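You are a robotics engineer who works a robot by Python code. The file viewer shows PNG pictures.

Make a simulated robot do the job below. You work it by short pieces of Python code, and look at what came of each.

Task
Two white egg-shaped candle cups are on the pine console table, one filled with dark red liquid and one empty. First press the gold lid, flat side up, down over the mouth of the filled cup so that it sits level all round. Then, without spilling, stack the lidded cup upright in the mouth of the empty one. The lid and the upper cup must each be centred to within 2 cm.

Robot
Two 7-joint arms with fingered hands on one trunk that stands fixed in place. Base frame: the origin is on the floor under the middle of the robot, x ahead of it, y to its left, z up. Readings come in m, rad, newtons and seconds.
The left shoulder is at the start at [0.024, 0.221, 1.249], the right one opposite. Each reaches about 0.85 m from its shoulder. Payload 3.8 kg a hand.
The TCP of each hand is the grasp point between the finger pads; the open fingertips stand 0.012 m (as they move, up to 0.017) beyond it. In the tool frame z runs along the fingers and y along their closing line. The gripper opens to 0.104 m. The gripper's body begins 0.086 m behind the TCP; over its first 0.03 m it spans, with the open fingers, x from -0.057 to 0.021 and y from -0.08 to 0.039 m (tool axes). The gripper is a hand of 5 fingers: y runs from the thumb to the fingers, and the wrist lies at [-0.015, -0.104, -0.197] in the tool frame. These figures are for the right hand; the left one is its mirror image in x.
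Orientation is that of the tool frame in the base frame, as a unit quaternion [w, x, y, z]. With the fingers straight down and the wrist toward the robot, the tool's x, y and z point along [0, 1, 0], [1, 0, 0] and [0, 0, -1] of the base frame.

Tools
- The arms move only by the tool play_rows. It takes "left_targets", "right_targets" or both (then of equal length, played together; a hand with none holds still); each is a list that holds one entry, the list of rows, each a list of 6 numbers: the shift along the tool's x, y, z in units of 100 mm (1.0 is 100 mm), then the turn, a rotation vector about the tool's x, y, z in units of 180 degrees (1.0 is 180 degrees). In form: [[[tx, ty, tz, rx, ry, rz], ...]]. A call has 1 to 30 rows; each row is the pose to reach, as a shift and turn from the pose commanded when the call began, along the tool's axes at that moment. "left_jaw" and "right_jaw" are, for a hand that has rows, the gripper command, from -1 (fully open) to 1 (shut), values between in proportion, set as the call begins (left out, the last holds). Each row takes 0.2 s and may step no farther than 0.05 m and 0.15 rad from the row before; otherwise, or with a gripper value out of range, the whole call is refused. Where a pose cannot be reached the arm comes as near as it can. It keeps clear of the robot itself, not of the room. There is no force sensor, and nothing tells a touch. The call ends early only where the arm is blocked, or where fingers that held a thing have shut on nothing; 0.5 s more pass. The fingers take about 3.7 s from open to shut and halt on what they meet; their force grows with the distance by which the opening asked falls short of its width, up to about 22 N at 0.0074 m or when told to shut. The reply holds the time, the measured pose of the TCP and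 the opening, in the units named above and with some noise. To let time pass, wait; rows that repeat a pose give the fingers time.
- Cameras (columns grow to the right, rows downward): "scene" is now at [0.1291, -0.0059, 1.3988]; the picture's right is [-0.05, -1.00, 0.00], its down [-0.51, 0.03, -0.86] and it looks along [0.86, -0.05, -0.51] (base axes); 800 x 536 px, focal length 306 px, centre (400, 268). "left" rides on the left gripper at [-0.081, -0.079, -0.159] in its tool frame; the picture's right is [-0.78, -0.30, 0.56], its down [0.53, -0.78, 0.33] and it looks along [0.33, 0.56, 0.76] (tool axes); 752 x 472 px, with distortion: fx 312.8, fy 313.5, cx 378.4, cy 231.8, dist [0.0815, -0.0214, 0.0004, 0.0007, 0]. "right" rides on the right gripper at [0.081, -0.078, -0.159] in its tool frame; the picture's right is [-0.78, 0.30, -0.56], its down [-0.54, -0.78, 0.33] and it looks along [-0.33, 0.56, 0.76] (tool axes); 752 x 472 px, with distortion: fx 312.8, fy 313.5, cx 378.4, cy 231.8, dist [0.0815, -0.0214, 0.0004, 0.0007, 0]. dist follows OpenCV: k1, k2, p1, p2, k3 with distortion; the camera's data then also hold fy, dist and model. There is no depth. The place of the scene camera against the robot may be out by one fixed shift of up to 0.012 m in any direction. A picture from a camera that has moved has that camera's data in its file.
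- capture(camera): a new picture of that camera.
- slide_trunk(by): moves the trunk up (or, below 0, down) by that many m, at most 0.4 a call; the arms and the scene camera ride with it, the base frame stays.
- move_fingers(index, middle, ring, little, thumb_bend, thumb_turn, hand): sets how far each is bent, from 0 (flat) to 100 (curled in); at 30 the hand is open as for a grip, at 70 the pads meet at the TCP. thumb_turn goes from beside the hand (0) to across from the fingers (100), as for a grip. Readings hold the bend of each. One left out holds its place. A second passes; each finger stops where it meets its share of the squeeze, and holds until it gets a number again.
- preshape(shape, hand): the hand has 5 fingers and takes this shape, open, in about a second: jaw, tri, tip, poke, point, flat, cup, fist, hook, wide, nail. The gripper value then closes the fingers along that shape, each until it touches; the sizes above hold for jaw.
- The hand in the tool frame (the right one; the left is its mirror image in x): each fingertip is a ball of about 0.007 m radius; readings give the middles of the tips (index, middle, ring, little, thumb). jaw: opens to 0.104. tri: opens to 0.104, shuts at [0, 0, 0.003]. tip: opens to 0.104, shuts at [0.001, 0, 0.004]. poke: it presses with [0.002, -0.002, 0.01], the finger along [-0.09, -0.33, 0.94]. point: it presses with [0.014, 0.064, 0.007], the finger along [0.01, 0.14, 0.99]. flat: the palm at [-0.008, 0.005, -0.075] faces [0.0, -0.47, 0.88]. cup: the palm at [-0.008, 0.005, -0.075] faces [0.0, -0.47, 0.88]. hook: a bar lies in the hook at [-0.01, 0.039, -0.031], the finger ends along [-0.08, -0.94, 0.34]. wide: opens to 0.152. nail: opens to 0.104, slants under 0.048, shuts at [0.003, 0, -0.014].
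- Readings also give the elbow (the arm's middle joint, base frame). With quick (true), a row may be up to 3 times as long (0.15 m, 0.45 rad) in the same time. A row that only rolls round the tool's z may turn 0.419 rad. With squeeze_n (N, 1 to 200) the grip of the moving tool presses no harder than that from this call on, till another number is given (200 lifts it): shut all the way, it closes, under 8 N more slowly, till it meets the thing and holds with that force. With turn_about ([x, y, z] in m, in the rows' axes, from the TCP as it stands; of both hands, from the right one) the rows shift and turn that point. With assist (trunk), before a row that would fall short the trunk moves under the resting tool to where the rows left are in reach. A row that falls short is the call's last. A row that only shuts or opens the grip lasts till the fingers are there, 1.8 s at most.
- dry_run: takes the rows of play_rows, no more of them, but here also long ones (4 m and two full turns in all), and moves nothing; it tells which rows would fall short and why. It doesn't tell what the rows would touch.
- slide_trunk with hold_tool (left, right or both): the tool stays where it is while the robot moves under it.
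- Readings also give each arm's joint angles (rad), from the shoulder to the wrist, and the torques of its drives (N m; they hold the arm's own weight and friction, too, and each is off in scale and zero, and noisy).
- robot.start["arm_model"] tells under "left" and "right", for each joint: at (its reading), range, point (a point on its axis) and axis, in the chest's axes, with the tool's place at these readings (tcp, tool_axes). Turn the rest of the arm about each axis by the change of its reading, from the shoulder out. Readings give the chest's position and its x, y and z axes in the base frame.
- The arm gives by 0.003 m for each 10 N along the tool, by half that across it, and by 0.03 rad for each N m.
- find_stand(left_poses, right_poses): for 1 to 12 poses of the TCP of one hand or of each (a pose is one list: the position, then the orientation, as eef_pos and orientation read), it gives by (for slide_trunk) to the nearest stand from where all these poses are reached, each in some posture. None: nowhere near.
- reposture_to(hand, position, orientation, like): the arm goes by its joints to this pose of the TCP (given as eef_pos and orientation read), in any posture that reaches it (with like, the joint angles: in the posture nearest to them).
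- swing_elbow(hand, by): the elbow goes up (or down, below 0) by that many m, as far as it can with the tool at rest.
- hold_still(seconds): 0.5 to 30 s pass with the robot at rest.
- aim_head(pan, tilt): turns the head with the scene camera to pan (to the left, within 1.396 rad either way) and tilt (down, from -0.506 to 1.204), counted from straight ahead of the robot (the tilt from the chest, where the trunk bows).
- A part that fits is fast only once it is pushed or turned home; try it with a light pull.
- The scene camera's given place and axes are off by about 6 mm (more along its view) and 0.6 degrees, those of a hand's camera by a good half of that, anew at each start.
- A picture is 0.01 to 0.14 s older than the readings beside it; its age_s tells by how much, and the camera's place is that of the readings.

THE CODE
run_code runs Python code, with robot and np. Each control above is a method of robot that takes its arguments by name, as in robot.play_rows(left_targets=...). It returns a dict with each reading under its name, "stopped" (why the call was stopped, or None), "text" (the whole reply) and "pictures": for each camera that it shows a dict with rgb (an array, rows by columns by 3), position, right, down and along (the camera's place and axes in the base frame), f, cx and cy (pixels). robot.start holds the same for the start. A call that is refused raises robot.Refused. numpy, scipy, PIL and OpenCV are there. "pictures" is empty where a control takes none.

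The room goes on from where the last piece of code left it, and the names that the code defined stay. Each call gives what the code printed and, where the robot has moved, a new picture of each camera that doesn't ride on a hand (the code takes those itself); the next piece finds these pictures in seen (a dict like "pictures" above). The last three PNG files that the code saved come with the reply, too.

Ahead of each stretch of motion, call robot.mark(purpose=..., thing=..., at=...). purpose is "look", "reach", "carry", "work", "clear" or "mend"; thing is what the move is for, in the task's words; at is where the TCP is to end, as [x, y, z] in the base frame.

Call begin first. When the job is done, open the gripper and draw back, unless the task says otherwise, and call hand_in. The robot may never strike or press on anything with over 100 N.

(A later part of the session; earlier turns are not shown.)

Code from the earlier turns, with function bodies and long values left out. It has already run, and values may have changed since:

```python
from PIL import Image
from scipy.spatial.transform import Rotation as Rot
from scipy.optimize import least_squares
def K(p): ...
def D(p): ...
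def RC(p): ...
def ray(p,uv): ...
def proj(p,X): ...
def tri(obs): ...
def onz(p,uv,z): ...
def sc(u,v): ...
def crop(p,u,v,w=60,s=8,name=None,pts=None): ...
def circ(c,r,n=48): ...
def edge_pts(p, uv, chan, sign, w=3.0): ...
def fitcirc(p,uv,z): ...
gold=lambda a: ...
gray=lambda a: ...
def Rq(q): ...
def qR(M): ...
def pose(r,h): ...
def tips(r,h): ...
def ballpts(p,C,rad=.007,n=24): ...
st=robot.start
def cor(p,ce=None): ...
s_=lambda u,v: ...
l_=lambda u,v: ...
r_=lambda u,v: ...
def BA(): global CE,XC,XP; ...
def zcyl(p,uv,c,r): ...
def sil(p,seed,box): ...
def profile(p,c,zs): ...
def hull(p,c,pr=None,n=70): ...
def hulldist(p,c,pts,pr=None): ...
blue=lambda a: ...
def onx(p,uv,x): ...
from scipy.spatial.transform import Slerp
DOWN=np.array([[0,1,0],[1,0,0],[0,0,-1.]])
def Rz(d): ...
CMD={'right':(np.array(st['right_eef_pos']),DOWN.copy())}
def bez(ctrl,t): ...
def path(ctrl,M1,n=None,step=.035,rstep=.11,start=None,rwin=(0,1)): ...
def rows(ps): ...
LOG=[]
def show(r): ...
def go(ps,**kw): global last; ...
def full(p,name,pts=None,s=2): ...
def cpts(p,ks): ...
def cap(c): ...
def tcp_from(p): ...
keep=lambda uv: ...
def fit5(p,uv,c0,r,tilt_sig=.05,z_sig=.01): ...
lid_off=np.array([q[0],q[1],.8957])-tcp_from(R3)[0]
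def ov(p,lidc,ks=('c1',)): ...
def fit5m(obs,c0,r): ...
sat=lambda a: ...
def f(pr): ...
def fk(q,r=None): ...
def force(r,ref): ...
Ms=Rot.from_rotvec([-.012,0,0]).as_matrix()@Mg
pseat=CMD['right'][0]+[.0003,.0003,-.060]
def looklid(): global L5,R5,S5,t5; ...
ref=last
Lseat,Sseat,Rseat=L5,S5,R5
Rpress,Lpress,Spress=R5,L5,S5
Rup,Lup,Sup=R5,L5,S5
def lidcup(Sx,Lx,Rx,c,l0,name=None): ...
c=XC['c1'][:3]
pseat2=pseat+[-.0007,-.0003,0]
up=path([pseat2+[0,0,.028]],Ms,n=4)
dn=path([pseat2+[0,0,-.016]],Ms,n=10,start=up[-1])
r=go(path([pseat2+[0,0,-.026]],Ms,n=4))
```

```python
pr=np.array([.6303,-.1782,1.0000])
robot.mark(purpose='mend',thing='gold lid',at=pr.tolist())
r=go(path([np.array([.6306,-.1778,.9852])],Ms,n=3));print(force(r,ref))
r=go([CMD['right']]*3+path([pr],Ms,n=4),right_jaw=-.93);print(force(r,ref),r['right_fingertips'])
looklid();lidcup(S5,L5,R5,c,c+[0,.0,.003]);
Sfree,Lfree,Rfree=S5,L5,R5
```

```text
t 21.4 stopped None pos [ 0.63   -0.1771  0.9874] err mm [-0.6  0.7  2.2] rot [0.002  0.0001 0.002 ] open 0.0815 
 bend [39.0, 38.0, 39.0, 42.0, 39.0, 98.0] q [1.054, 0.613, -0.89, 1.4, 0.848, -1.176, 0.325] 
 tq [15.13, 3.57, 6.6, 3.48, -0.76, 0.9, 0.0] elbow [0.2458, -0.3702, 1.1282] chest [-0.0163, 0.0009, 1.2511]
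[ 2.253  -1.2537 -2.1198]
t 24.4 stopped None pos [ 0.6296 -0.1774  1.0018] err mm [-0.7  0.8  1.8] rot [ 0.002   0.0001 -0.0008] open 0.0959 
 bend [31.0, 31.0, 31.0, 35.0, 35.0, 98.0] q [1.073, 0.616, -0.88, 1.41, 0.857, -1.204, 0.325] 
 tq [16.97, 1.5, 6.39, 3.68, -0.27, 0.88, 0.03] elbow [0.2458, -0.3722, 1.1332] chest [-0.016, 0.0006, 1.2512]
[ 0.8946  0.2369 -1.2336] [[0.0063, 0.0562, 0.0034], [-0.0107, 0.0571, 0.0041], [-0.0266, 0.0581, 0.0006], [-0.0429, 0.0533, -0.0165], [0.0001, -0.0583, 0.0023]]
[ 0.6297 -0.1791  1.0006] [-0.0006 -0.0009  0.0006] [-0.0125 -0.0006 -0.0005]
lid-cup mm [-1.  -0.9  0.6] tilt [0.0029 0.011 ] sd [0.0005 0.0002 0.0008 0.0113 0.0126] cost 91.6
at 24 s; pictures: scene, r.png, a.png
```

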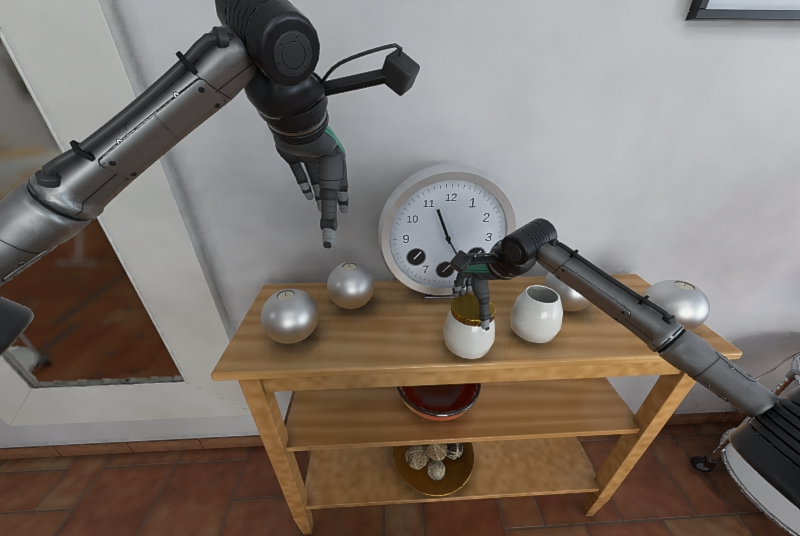

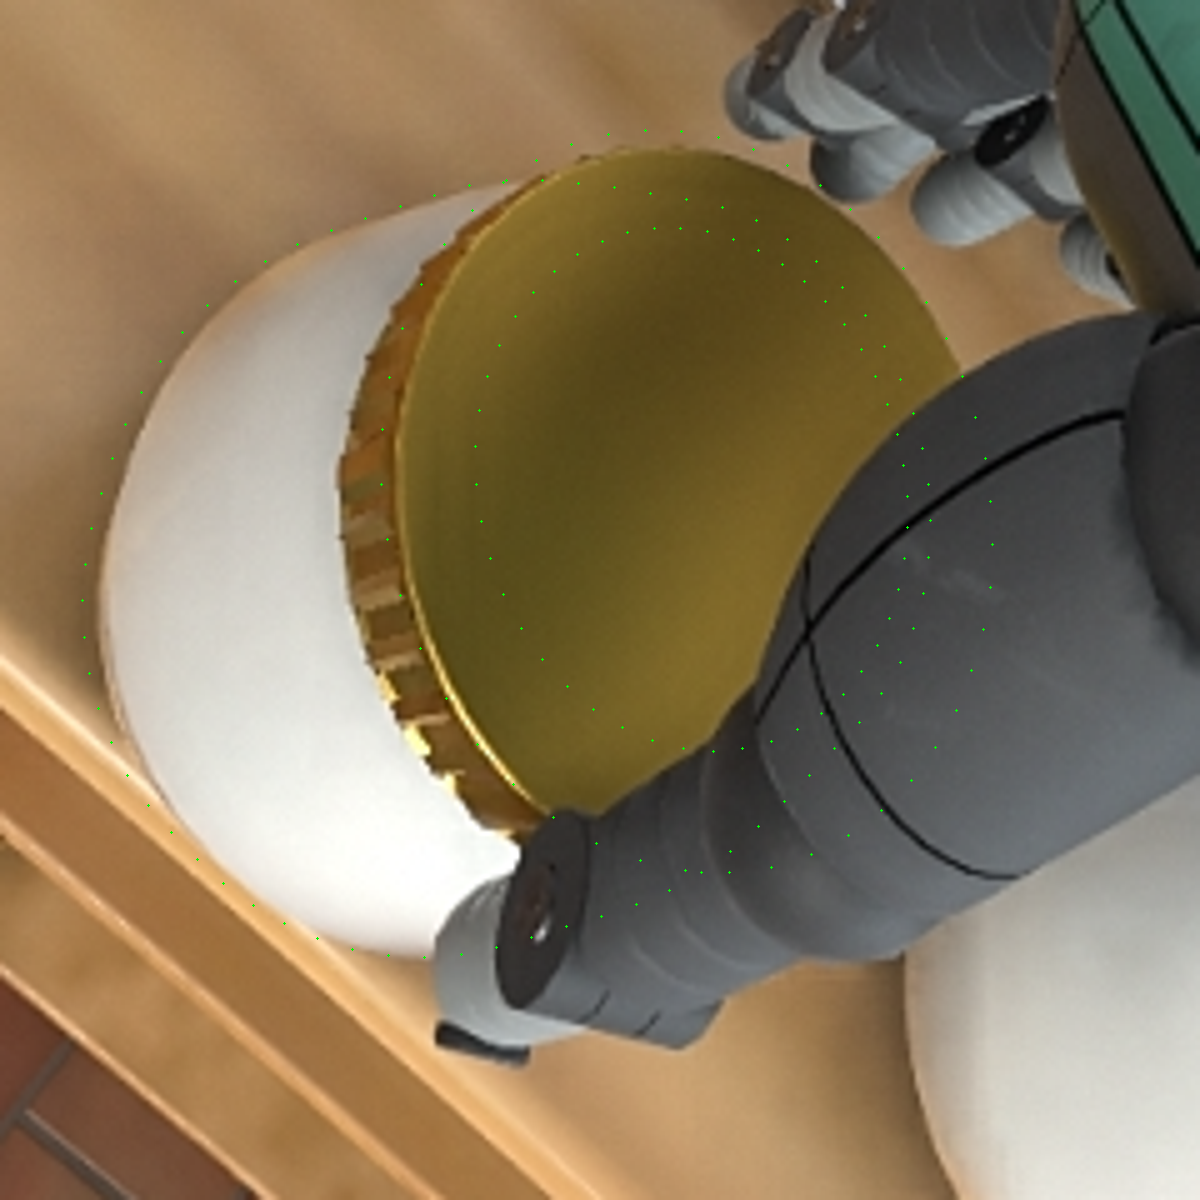

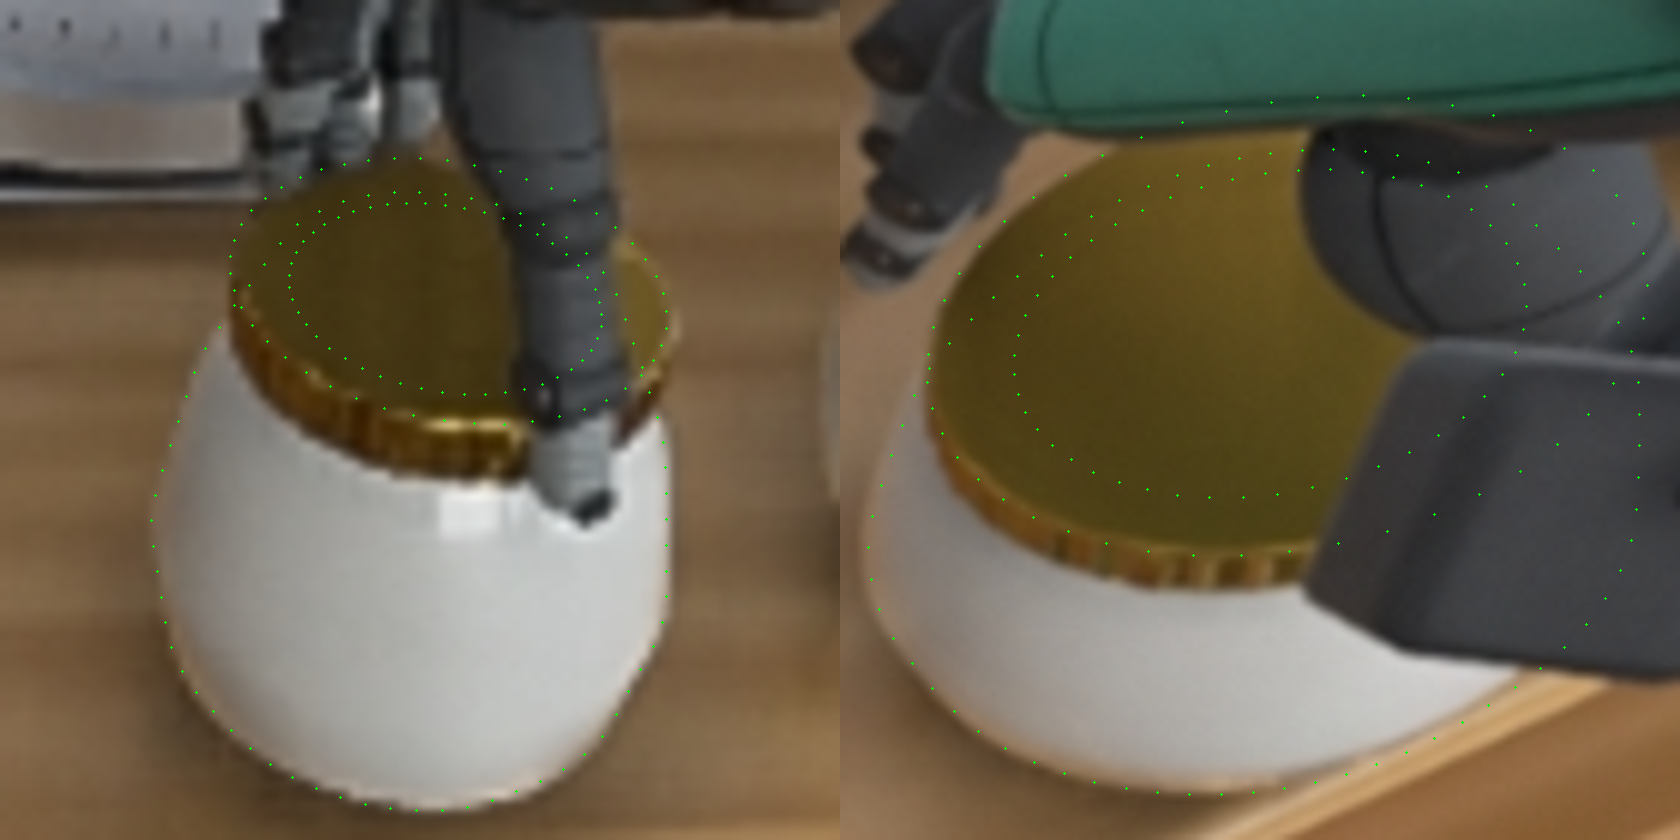

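```python
robot.mark(purpose='work',thing='gold lid',at=[.6295,-.178,.999])
r=go([CMD['right']],right_jaw=-.35);print(force(r,ref),r['right_fingertips'])
pseat3=np.array([.6297,-.1785,pseat[2]])
up=path([pseat3+[0,0,.030]],Ms,n=5)
r=go(up);ref_up=r;print(force(r,ref))
S6,L6,R6=cap('scene'),cap('left'),cap('right');t6=tcp_from(R6)[0]
crop(R6,350,320,120,5,'r.png',pts=ov(R6,t6+lid_off))
Image.fromarray(np.hstack([crop(S6,470,320,42,10,pts=ov(S6,c+[0,0,.034])),crop(L6,670,150,70,6,pts=ov(L6,c+[0,0,.034]))])).save('a.png')
```

```text
t 25.7 stopped None pos [ 0.6296 -0.177   1.0023] err mm [-0.7  1.2  2.3] rot [ 0.0036 -0.0011 -0.0008] open 0.0914 
 bend [34.0, 35.0, 39.0, 39.0, 36.0, 98.0] q [1.072, 0.616, -0.878, 1.412, 0.859, -1.204, 0.325] 
 tq [15.25, 2.62, 6.28, 3.87, -0.28, 0.77, -0.01] elbow [0.2458, -0.3722, 1.1332] chest [-0.0158, 0.0008, 1.2512]
[ 0.4034 -0.1155 -1.8323] [[0.0053, 0.0527, 0.0049], [-0.0118, 0.0527, 0.0043], [-0.028, 0.0479, 0.0014], [-0.0431, 0.0481, -0.0145], [0.0006, -0.0457, 0.0041]]
t 27.1 stopped stopped in row 5 (right hand): the held thing left the tool; the commanded pose is now the measured one pos [ 0.6294 -0.1765  1.0332] err mm [-0.3  2.   1.5] rot [ 0.002   0.0001 -0.0008] open 0.0653 
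 bend [44.0, 44.0, 43.0, 45.0, 46.0, 99.0] q [1.121, 0.611, -0.86, 1.422, 0.876, -1.269, 0.323] 
 tq [16.8, 1.5, 6.57, 4.15, -0.31, 0.86, 0.07] elbow [0.2556, -0.3702, 1.1452] chest [-0.0163, 0.0008, 1.2512]
time: 27.1
left_eef_pos: [0.5315, 0.0638, 1.2366]
left_orientation: [-0.001, 0.707, 0.707, 0.0]
left_opening: 0.1035
left_shape: jaw
left_bend: [30.0, 30.0, 30.0, 30.0, 30.0, 97.0]
left_fingertips: [[-0.006, 0.0581, 0.0038], [0.0113, 0.0589, 0.0048], [0.0281, 0.0603, 0.0002], [0.043, 0.0563, -0.0178], [-0.0001, -0.0591, 0.0014]]
left_joint angles: [1.578, 0.438, -0.972, 1.644, 0.956, -1.829, 0.934]
left_joint torques: [20.56, 1.39, 6.81, 5.19, -0.58, 0.29, 0.29]
left_elbow: [0.3037, 0.3271, 1.2543]
right_eef_pos: [0.6294, -0.1765, 1.0332]
right_orientation: [0.003, 0.609, 0.793, -0.004]
right_opening: 0.0653
right_shape: jaw
right_bend: [44.0, 44.0, 43.0, 45.0, 46.0, 99.0]
right_fingertips: [[0.006, 0.041, 0.0038], [-0.0112, 0.0408, 0.0039], [-0.0266, 0.0424, -0.0005], [-0.0424, 0.0394, -0.0121], [0.0001, -0.0407, 0.003]]
right_joint angles: [1.121, 0.611, -0.86, 1.422, 0.876, -1.269, 0.323]
right_joint torques: [16.8, 1.5, 6.57, 4.15, -0.31, 0.86, 0.07]
right_elbow: [0.2556, -0.3702, 1.1452]
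right joints allow a turn about the tool's z of: [1.92, -1.222]
trunk travel left (down, up): [-0.322, 0.135]
chest position: [-0.0163, 0.0008, 1.2512]
chest axes: [[0.9988, 0.0, -0.0492], [0.0, 1.0, 0.0], [0.0492, 0.0, 0.9988]]
head pan, tilt: [-0.054, 0.482]
stopped in row 5 (right hand): the held thing left the tool; the commanded pose is now the measured one
[ 0.3729  0.2413 -0.528 ]
at 28 s; pictures: scene, r.png, a.png
```

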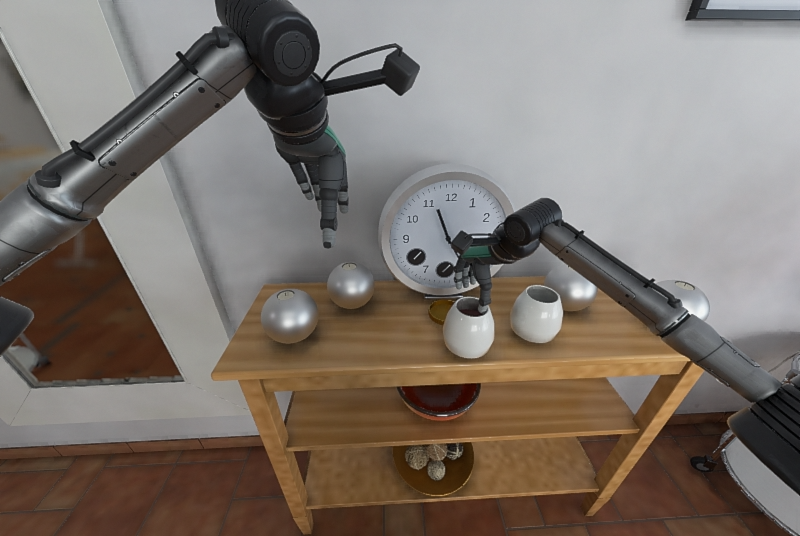

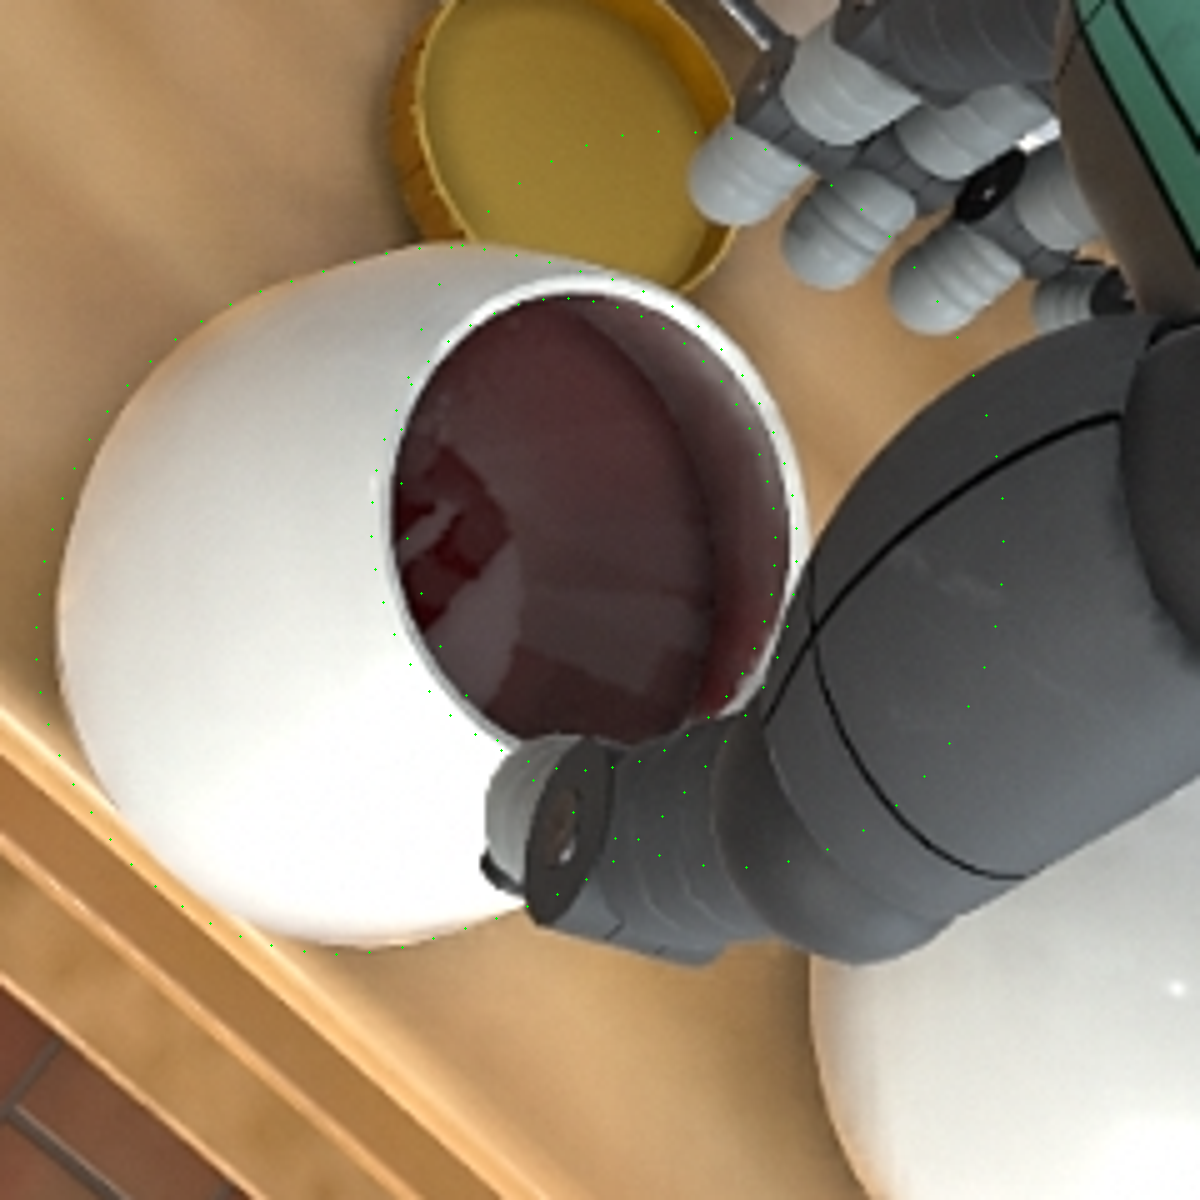

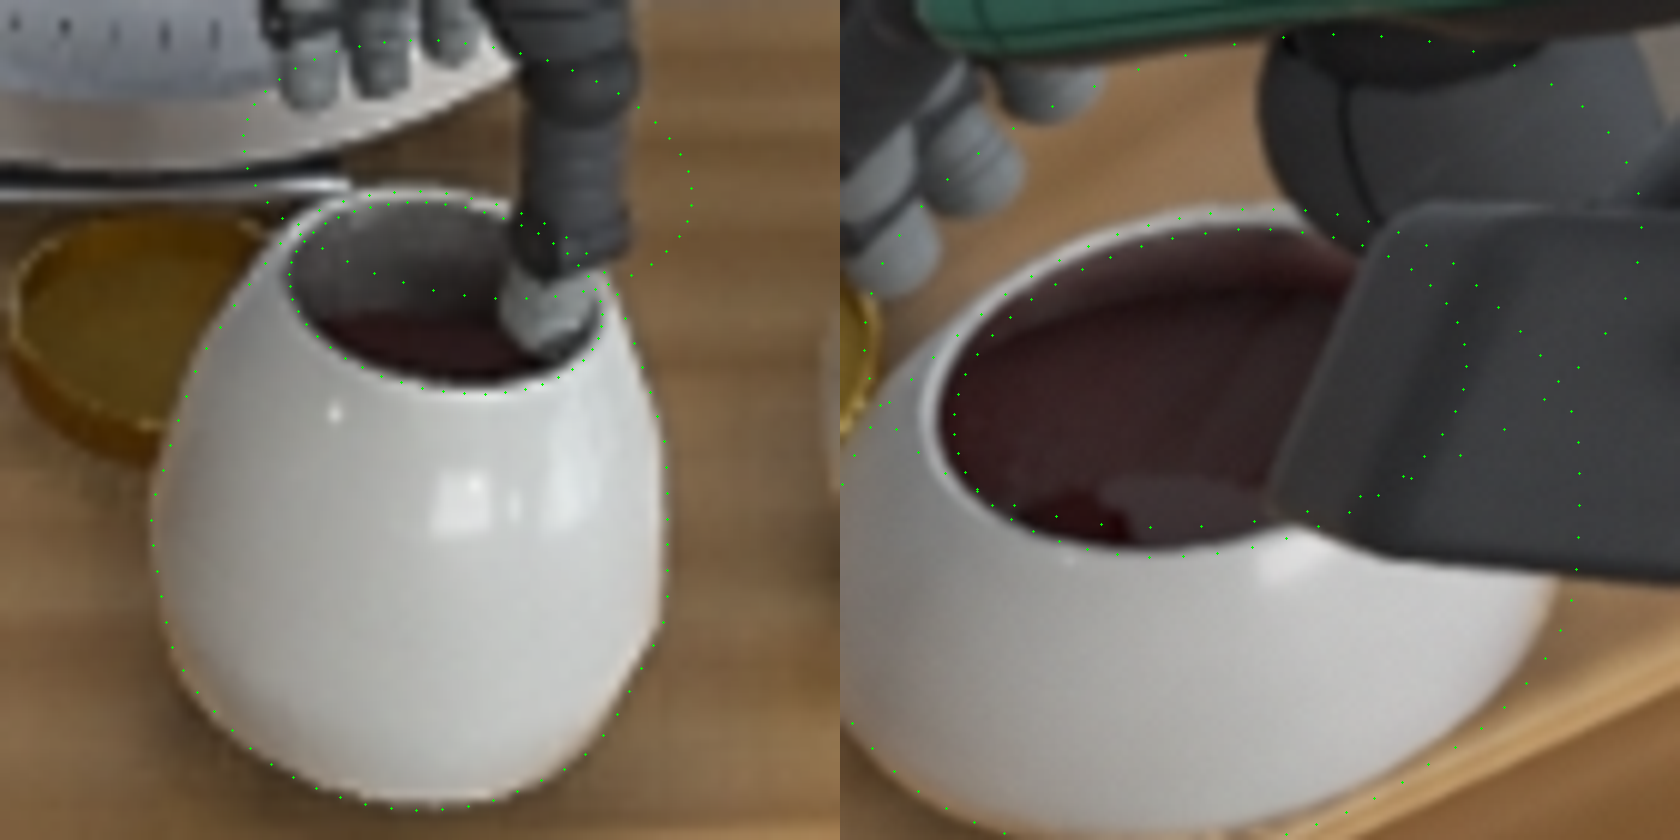

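```python
CMD['right']=pose(last,'right')
S6,L6,R6=cap('scene'),cap('left'),cap('right')
full(R6,'r.png',proj(cor(R6),list(XP.values())))
crop(L6,590,130,130,5,'l.png',pts=proj(cor(L6),list(XP.values())))
crop(S6,460,290,80,8,'s.png',pts=proj(cor(S6),list(XP.values())));
```

```text
at 28 s; pictures: r.png, l.png, s.png
```

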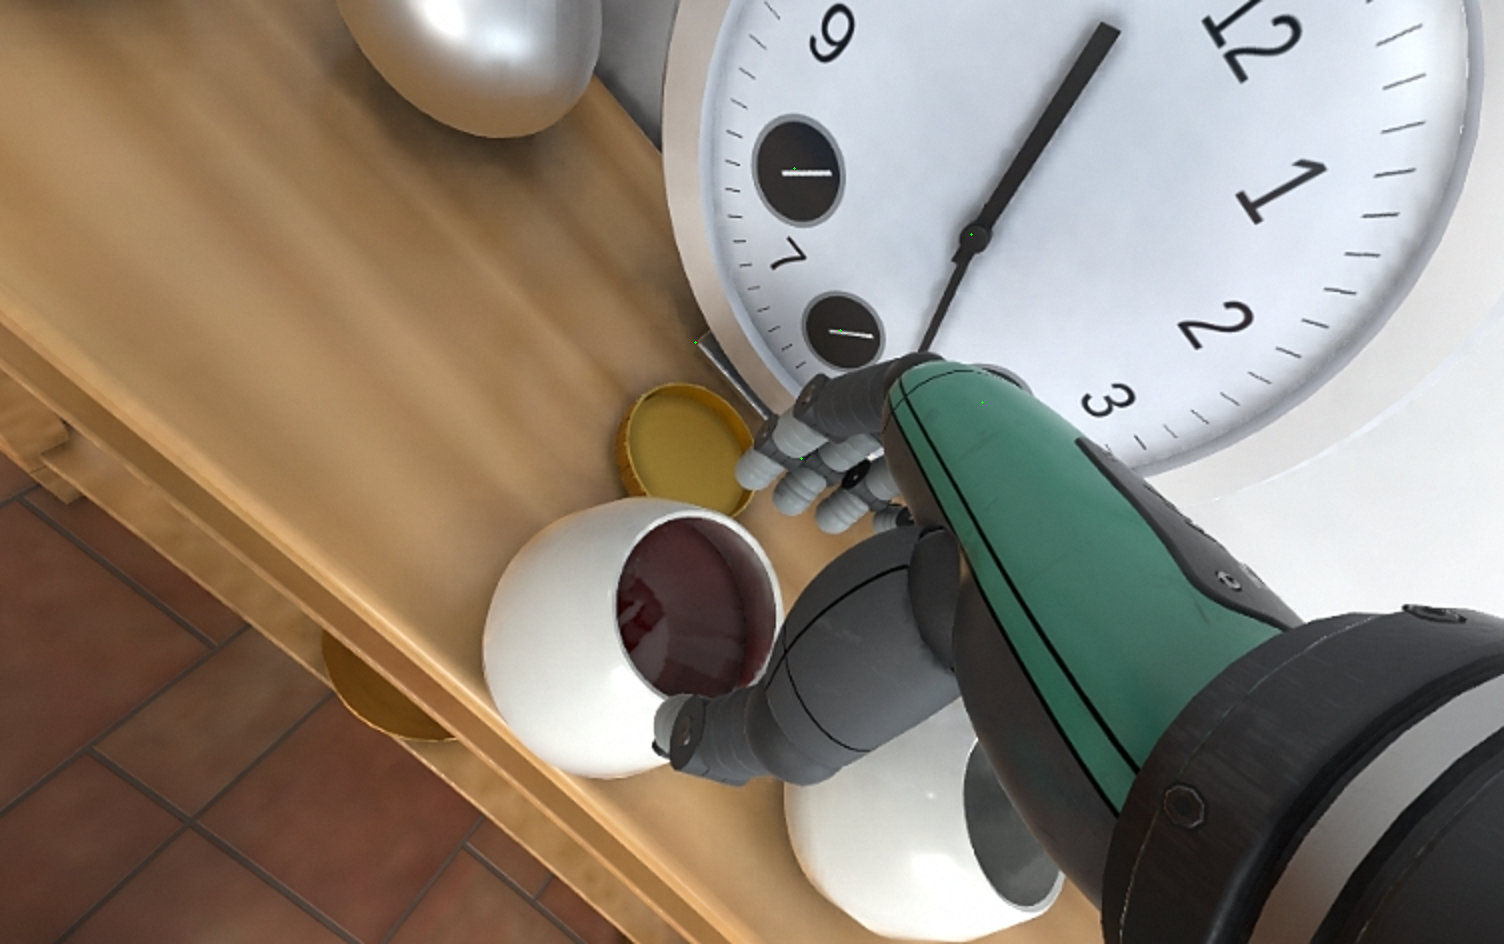

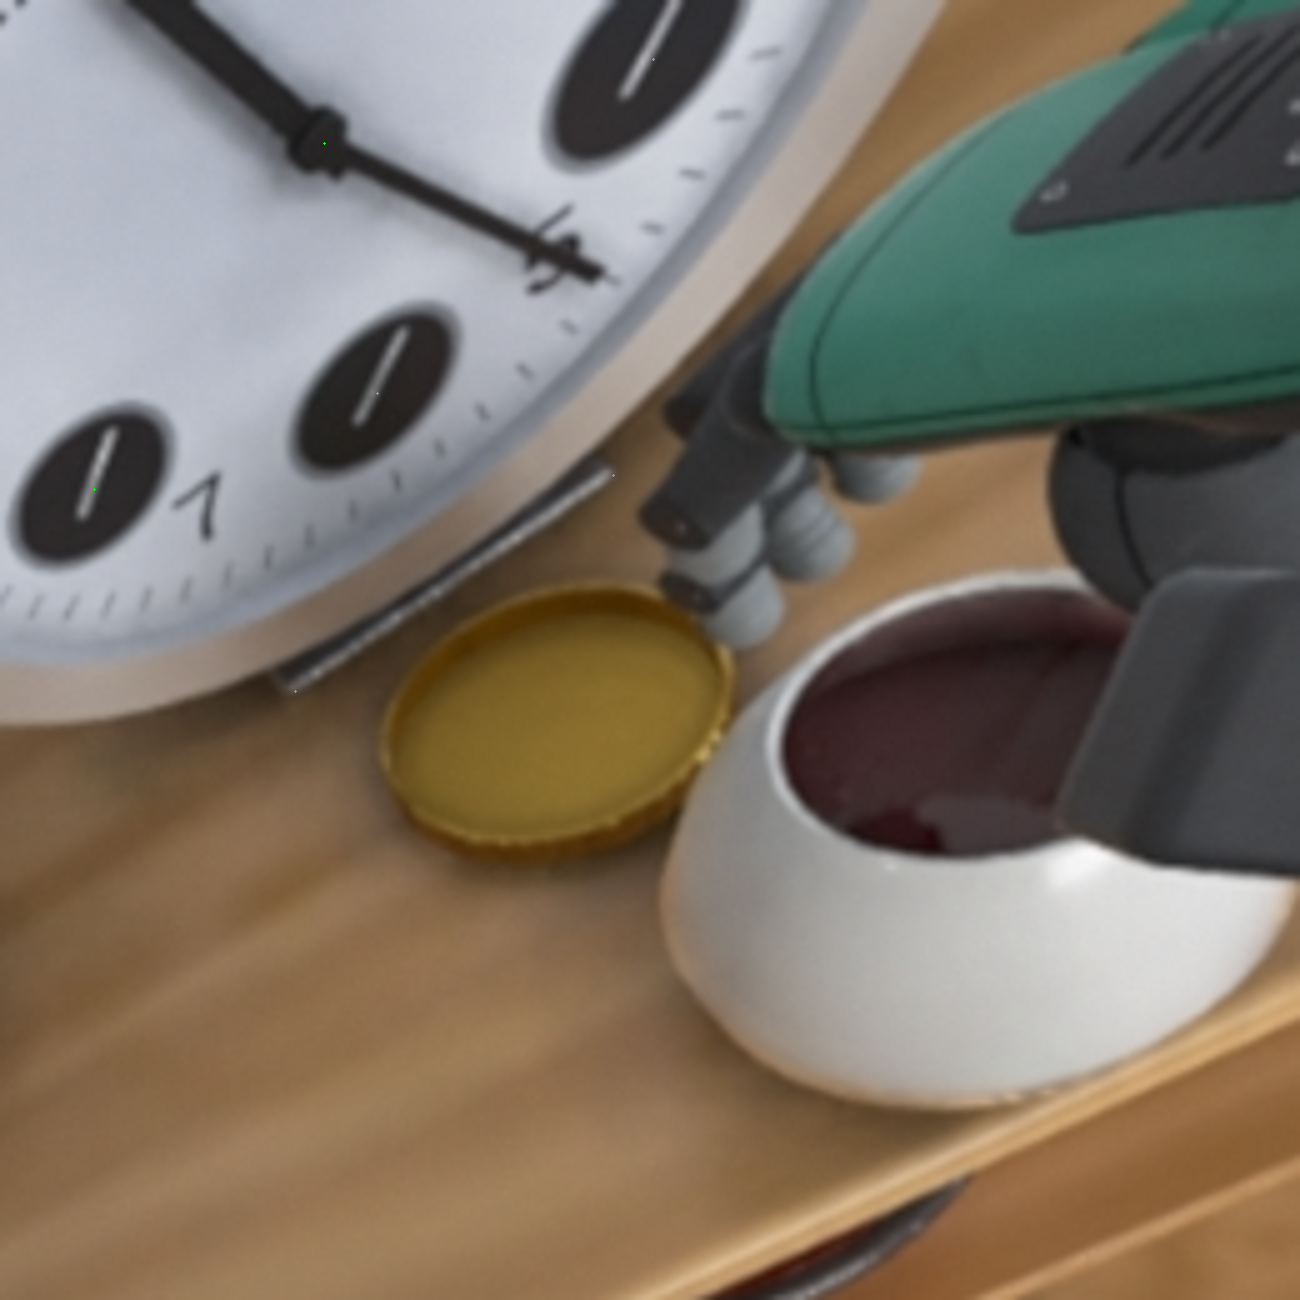

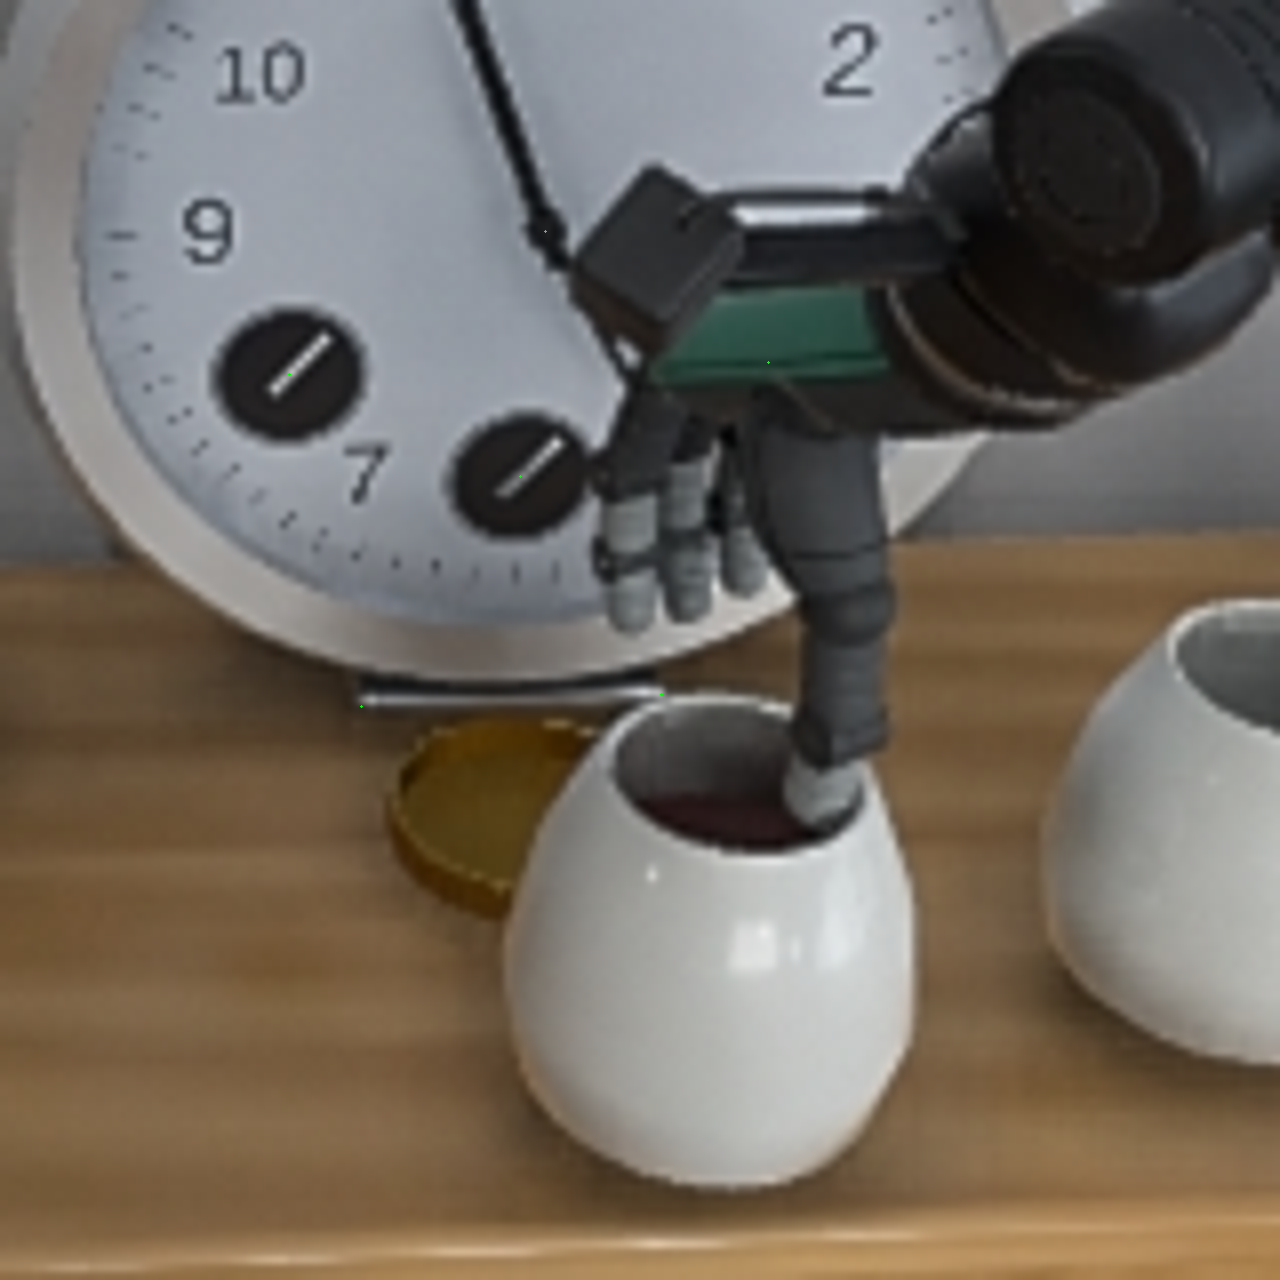

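```python
def fixpose(p,obs):
    q=cor(p)
    def mk(x):
        w=dict(q);w['position']=q['position']+x[:3];w['right'],w['down'],w['along']=RC(q)@Rot.from_rotvec(x[3:]).as_matrix().T;return w
    f=lambda x:np.r_[x[:3]/.001,x[3:]/.002,np.concatenate([(proj(mk(x),XP[k])[0]-uv)/.4 for k,uv in obs.items()])]
    x=least_squares(f,np.zeros(6),x_scale=.001).x;print('fix',x);return mk(x)
Rf=fixpose(R6,{'d1':(798.5/2,171/2),'d2':(843.5/2,332/2),'cc':(975/2,238/2),'sl':(698/2,344/2)})
l5=lambda u,v:(460+u/5,v/5)
Lf=fixpose(L6,{'d1':l5(92,487),'d2':l5(375,390),'cc':l5(319,141),'sl':l5(293,688),'sr':l5(610,470)})
uvL=np.array([l5(*x) for x in [(382,750),(400,682),(460,622),(540,588),(600,583),(660,593),(733,660),(725,735),(680,785),(610,824),(520,845),(440,830),(400,800)]])
uvR=np.array([(680,383),(715,394),(742,420),(650,391),(633,410),(627,440),(634,475),(644,493),(742,512)])/2
uvS=np.array([(390,790),(420,745),(480,720),(550,717),(410,840),(480,876)])/8+[380,210]
for p,uv in((Lf,uvL),(Rf,uvR),(cor(S6),uvS)):print(fitcirc(p,uv,.8964))
print(fit5m([(Lf,uvL),(Rf,uvR),(cor(S6),uvS)],[.755,-.15,.896],.045))
for p in (Lf,Rf,cor(S6)):
    uv=edge_pts(p,proj(p,circ(c+[.002,.001,0],.032)),gray,1,3);print('cup',fitcirc(p,uv,c[2]))
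# clock rim plane
uv=np.array([(682,0),(668,80),(663,160),(672,240),(700,320),(735,372),(770,408)])/2
uv2=np.array([l5(*x) for x in [(0,728),(150,714),(300,668),(500,535),(700,345),(850,145),(940,5)]])
for x in (.80,.81,.82,.83):
    print(x,np.linalg.norm((onx(Rf,uv,x)-XP['cc'])[:,1:],axis=1),np.linalg.norm((onx(Lf,uv2,x)-XP['cc'])[:,1:],axis=1))
print(XP)
for yaw in (0,30,60,75,90,-60,-90):
    print(yaw,robot.find_stand(right_poses=[[.755,-.15,.894,*qR(Rz(yaw)@DOWN)]])['text'])
for yaw in (0,-20,-35,-50):
    print('L',yaw,robot.find_stand(left_poses=[[.632,-.185,.985,*qR(Rz(yaw)@DOWN)]])['text'])
```

```text
fix [-0.0002  0.0014 -0.0001  0.0001  0.0006  0.0019]
fix [-0.0005 -0.0003 -0.0002  0.0011  0.0012 -0.0011]
(array([ 0.7528, -0.1574,  0.0454]), np.float64(0.0004439677913055731))
(array([ 0.7531, -0.1587,  0.0445]), np.float64(0.00023263443925727878))
(array([ 0.7545, -0.1584,  0.0445]), np.float64(0.0010785976559340507))
(array([ 0.7539, -0.1588,  0.895 , -0.0011, -0.0259]), array([0.0011, 0.0004, 0.0015, 0.0137, 0.0207]), np.float64(12.135892950016817))
cup (array([ 0.6329, -0.182 ,  0.0321]), np.float64(0.00015782364479130853))
cup (array([ 0.6342, -0.1826,  0.032 ]), np.float64(9.033604504379497e-05))
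cup (array([ 0.6334, -0.1827,  0.0316]), np.float64(0.0003618162274237266))
0.8 [0.1557 0.1525 0.1514 0.1511 0.1501 0.1464 0.1425] [0.1568 0.1493 0.1477 0.1396 0.1362 0.1346 0.1378]
0.81 [0.1606 0.1584 0.1584 0.1594 0.1596 0.1566 0.153 ] [0.1626 0.1584 0.1597 0.1537 0.1507 0.148  0.15  ]
0.82 [0.1657 0.1644 0.1656 0.1678 0.1693 0.1668 0.1635] [0.1689 0.168  0.172  0.1679 0.1652 0.1615 0.1625]
0.83 [0.1709 0.1706 0.1729 0.1764 0.179  0.1771 0.174 ] [0.1758 0.178  0.1845 0.1821 0.1797 0.1751 0.1752]
{'d1': array([ 0.8385, -0.0853,  1.0096]), 'd2': array([ 0.8388, -0.1655,  0.9677]), 'd3': array([ 0.8363, -0.2446,  1.0106]), 'cc': array([ 0.8339, -0.1653,  1.0616]), 'sl': array([ 0.8238, -0.1128,  0.8841]), 'sr': array([ 0.822 , -0.2188,  0.8863]), 'b1': array([0.8209, 0.0897, 0.9957]), 'b2': array([0.7012, 0.2198, 0.9966])}
0 by: -0.3
30 by: -0.3
60 by: None
75 by: None
90 by: None
-60 by: None
-90 by: None
L 0 by: None
L -20 by: None
L -35 by: -0.2
L -50 by: None
at 28 s; pictures: scene
```

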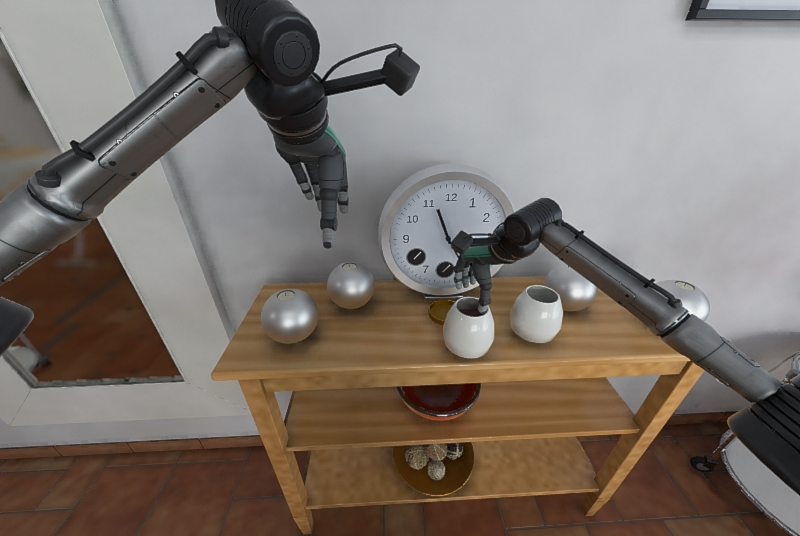

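```python
LID=np.array([.7535,-.1583]);C1=np.array([.6335,-.1824,.9993]);C2=XC['c2'][:3].copy();TZ=.8805
def ori(yaw,tilt=0,lean=0):
    # tilt: fingers point forward; lean: wrist goes to the left
    return Rz(yaw)@Rot.from_euler('x',-lean,degrees=True).as_matrix()@Rot.from_euler('y',-tilt,degrees=True).as_matrix()@DOWN
def fs(**k):
    return robot.find_stand(**{h+'_poses':[[*map(float,p),*map(float,qR(M))] for p,M in v] for h,v in k.items()})['text']
WR={'left':np.array([.015,-.104,-.197]),'right':np.array([-.015,-.104,-.197])}
for nm,tt,tip in [('point',[-.014,.064,.007],[.737,-.14,.885]),('jaw',[.011,.059,.011],[.742,-.148,.885]),('poke',[-.002,-.002,.01],[.737,-.14,.885])]:
  for yaw in (-25,-35):
    for tilt in ((0,5,10,15) if nm!='poke' else (15,20,25,30)):
        M=ori(yaw,tilt);p=np.array(tip)-M@tt;w=p+M@WR['left']
        print(nm,yaw,tilt,w,round(np.linalg.norm(w[:2]-[.024,.221]),3),fs(left=[(p,M)]))
```

```text
point -25 0 [ 0.597  -0.0427  1.089 ] 0.631 by: -0.3
point -25 5 [ 0.5815 -0.0355  1.0736] 0.614 by: -0.3
point -25 10 [ 0.5672 -0.0288  1.0567] 0.598 by: -0.3
point -25 15 [ 0.5543 -0.0228  1.0386] 0.584 by: -0.3
point -35 0 [ 0.616  -0.0199  1.089 ] 0.639 by: -0.3
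point -35 5 [ 0.602  -0.0101  1.0736] 0.622 by: -0.3
point -35 10 [ 0.5891 -0.001   1.0567] 0.607 by: -0.3
point -35 15 [0.5775 0.0071 1.0386] 0.593 by: -0.3
jaw -25 0 [ 0.596  -0.0755  1.093 ] 0.644 by: -0.3
jaw -25 5 [ 0.5801 -0.0681  1.078 ] 0.627 by: -0.3
jaw -25 10 [ 0.5655 -0.0613  1.0615] 0.611 by: -0.3
jaw -25 15 [ 0.5522 -0.0551  1.0437] 0.596 by: -0.3
jaw -35 0 [ 0.6108 -0.0512  1.093 ] 0.647 by: -0.3
jaw -35 5 [ 0.5964 -0.0412  1.078 ] 0.63 by: -0.3
jaw -35 10 [ 0.5832 -0.0319  1.0615] 0.614 by: -0.3
jaw -35 15 [ 0.5712 -0.0235  1.0437] 0.599 by: -0.3
poke -25 15 [ 0.6063 -0.0603  1.0585] 0.647 by: -0.3
poke -25 20 [ 0.5932 -0.0542  1.0446] 0.632 by: -0.3
poke -25 25 [ 0.5811 -0.0486  1.0295] 0.619 by: -0.3
poke -25 30 [ 0.5703 -0.0435  1.0133] 0.607 by: -0.3
poke -35 15 [ 0.6222 -0.0388  1.0585] 0.652 by: -0.3
poke -35 20 [ 0.6102 -0.0305  1.0446] 0.638 by: -0.3
poke -35 25 [ 0.5994 -0.0229  1.0295] 0.625 by: -0.3
poke -35 30 [ 0.5896 -0.016   1.0133] 0.613 by: -0.3
at 28 s; pictures: scene
```

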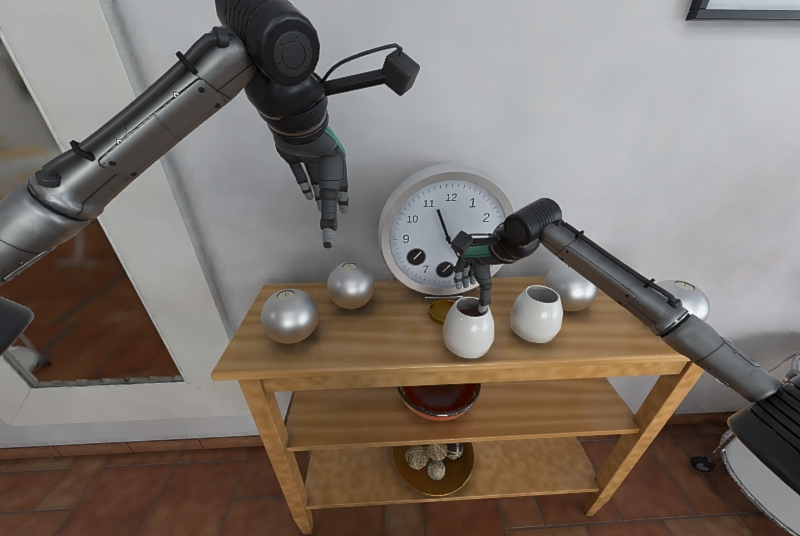

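```python
import time
t0=time.time()
M=ori(0,20)
for z in (1.35,1.2,1.08,.95):
    out=[]
    for x in (.56,.59,.62,.65,.68,.71,.74,.77):
        w=np.array([x,.221,z]);out.append(fs(left=[(w-M@WR['left'],M)])[4:])
    print(z,out,round(time.time()-t0))
print(robot.find_stand(left_poses=[[.7,-.1,.895,*map(float,qR(ori(-30)))]]).keys())
```

```text
1.35 ['0.0', '0.0', 'None', 'None', 'None', 'None', 'None', 'None'] 1
1.2 ['-0.2', '-0.2', '-0.2', '-0.2', 'None', 'None', 'None', 'None'] 3
1.08 ['-0.2', '-0.2', '-0.3', '-0.3', '-0.3', 'None', 'None', 'None'] 4
0.95 ['-0.2', '-0.3', '-0.3', '-0.3', '-0.3', '-0.3', 'None', 'None'] 6
dict_keys(['stopped', 'text', 'by', 'pictures'])
at 28 s; pictures: scene
```

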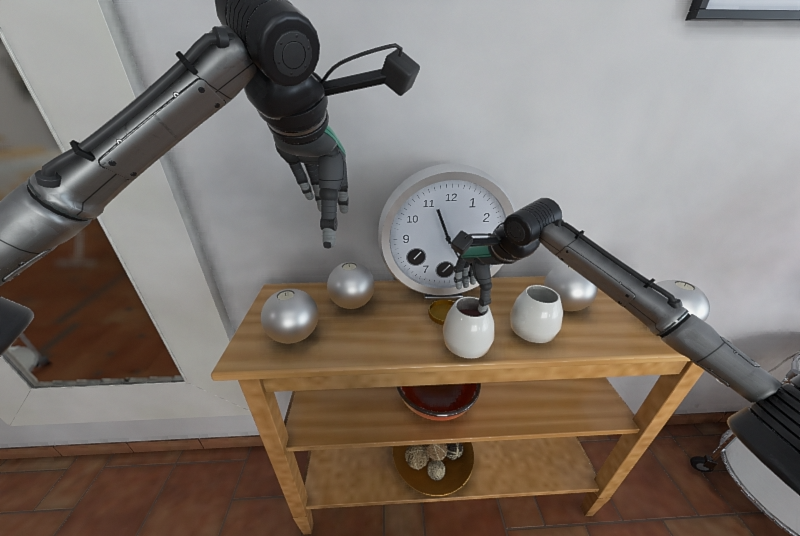

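```python
UP=np.array([[0,1,0],[-1,0,0],[0,0,1.]])
def Rx(d): return Rot.from_euler('x',d,degrees=True).as_matrix()
CMD['left']=(np.array(st['left_eef_pos']),DOWN.copy())
def rows(ps,h='right'):
    p0,M0=CMD[h]
    return [[[*(M0.T@(p-p0)*10).tolist(),*(Rot.from_matrix(M0.T@M).as_rotvec()/np.pi).tolist()] for p,M in ps]]
def hand_poses(H,lam=45,yR=50,yL=-50):
    MR=Rx(lam)@Rz(yR)@DOWN;ML=Rx(lam)@Rz(yL)@UP
    return (H-MR@[-.0055,0,.0035],MR),(H-ML@[.0055,0,.005],ML)
H=np.array([.56,-.01,1.22])
(pR,MR),(pL,ML)=hand_poses(H)
print(robot.dry_run(right_targets=rows([(pR-.15*MR[:,2],MR),(pR-.05*MR[:,2],MR),(pR,MR)]),left_targets=rows([(pL,ML)]*3,'left'))['text'])
```

```text
every row is in reach
left fingertips at the last pose, as now bent (base frame): [[0.605, -0.034, 1.193], [0.593, -0.043, 1.185], [0.581, -0.048, 1.174], [0.567, -0.04, 1.155], [0.526, 0.027, 1.253]]
right fingertips at the last pose, as now bent (base frame): [[0.578, 0.018, 1.248], [0.591, 0.01, 1.24], [0.604, 0.001, 1.236], [0.617, -0.015, 1.238], [0.528, -0.031, 1.2]]
at 28 s; pictures: scene
```

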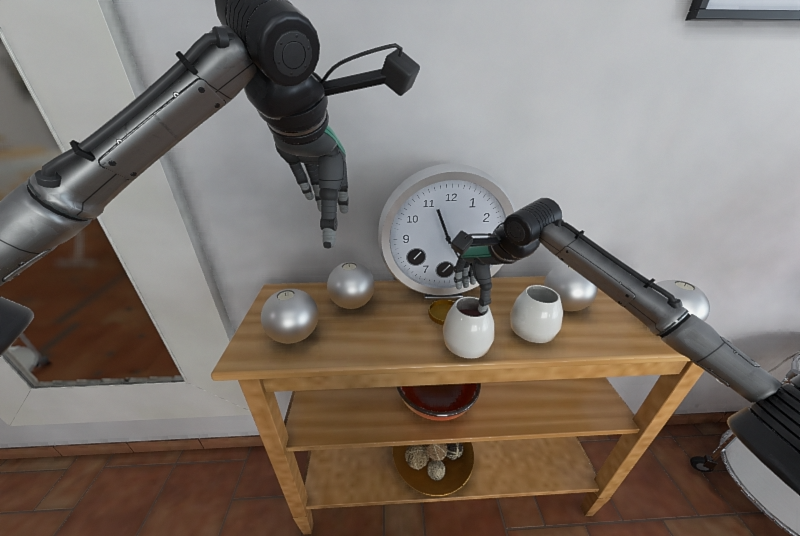

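```python
def path(ctrl,M1,n=None,step=.035,rstep=.11,start=None,rwin=(0,1),h='right'):
    p0,M0=start or CMD[h];ctrl=[p0]+list(ctrl)
    ts=np.linspace(0,1,200);X=np.array([bez(ctrl,t) for t in ts]);s=np.r_[0,np.cumsum(np.linalg.norm(np.diff(X,axis=0),axis=1))]+ts*1e-9
    sl=Slerp([0,1],Rot.from_matrix([M0,M1]));ang=Rot.from_matrix(M0.T@M1).magnitude()
    if n is None:n=int(np.ceil(1.3*max(s[-1]/step,ang/rstep/(rwin[1]-rwin[0]),1)))
    u=np.arange(1,n+1)/n;u=.5*u+.5*(1-np.cos(np.pi*u))/2
    return [(bez(ctrl,np.interp(k*s[-1],s,ts)),sl(float(np.clip((k-rwin[0])/(rwin[1]-rwin[0]),0,1))).as_matrix()) for k in u]
def show(r,h):
    p,M=pose(r,h);pc,Mc=CMD[h]
    print(h,'t',r['time'],'stopped',r['stopped'],'pos',p,'err mm',((p-pc)*1e3).round(1),'rot',Rot.from_matrix(M@Mc.T).as_rotvec().round(4),'open',r[h+'_opening'],'\n bend',r[h+'_bend'],'q',r[h+'_joint angles'],'\n tq',r[h+'_joint torques'],'elbow',r[h+'_elbow'],'chest',r['chest position'])
def go(right=None,left=None,**kw):
    global last
    a={h:v for h,v in (('right',right),('left',left)) if v}
    r=robot.play_rows(**{h+'_targets':rows(v,h) for h,v in a.items()},**kw);last=r;LOG.append((a,r))
    for h,v in a.items():CMD[h]=v[-1];show(r,h)
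    if r['stopped']:
        print(r['text']);raise RuntimeError('stopped')
    return r
def dry(right=None,left=None):
    a={h:v for h,v in (('right',right),('left',left)) if v}
    t=robot.dry_run(**{h+'_targets':rows(v,h) for h,v in a.items()})['text'];print(t);return 'every row is in reach' in t
pw=np.array([.56,-.29,1.15]);Md=ori(-35)
pr_=path([CMD['right'][0]+[0,0,.10],pw],MR,n=14,rwin=(.15,1))
pl_=path([np.array([.62,.02,1.10]),np.array([.66,-.025,.96])],Md,n=14,h='left')
if dry(pr_,pl_):
    robot.mark(purpose='mend',thing='gold lid',at=[.69,-.12,.896])
    go(pr_,pl_,right_jaw=-1)
```

```text
every row is in reach
left fingertips at the last pose, as now bent (base frame): [[0.703, -0.062, 0.957], [0.714, -0.049, 0.956], [0.724, -0.036, 0.96], [0.73, -0.022, 0.979], [0.611, 0.01, 0.958]]
right fingertips at the last pose, as now bent (base frame): [[0.583, -0.262, 1.173], [0.596, -0.27, 1.165], [0.609, -0.279, 1.161], [0.622, -0.295, 1.164], [0.533, -0.311, 1.125]]
right t 31.2 stopped None pos [ 0.5605 -0.289   1.1494] err mm [ 0.5  1.  -0.6] rot [ 0.0025 -0.0038  0.0023] open 0.0976 
 bend [31.0, 30.0, 30.0, 33.0, 33.0, 97.0] q [0.864, 0.778, -0.201, 1.157, 1.984, -1.438, -0.658] 
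 tq [14.69, 6.12, 4.3, 5.13, 1.02, 0.59, 0.05] elbow [0.1977, -0.4249, 1.1235] chest [-0.0159, 0.0008, 1.2511]
left t 31.2 stopped None pos [ 0.6594 -0.023   0.9608] err mm [-0.6  2.   0.8] rot [-0.0009  0.0018 -0.004 ] open 0.1037 
 bend [30.0, 30.0, 30.0, 30.0, 30.0, 97.0] q [1.258, 0.098, -1.108, 0.833, 1.007, -0.977, 0.028] 
 tq [23.85, -0.55, 5.24, 8.06, 0.1, 0.51, 0.29] elbow [0.3068, 0.2244, 1.1582] chest [-0.0159, 0.0008, 1.2511]
at 32 s; pictures: scene
```

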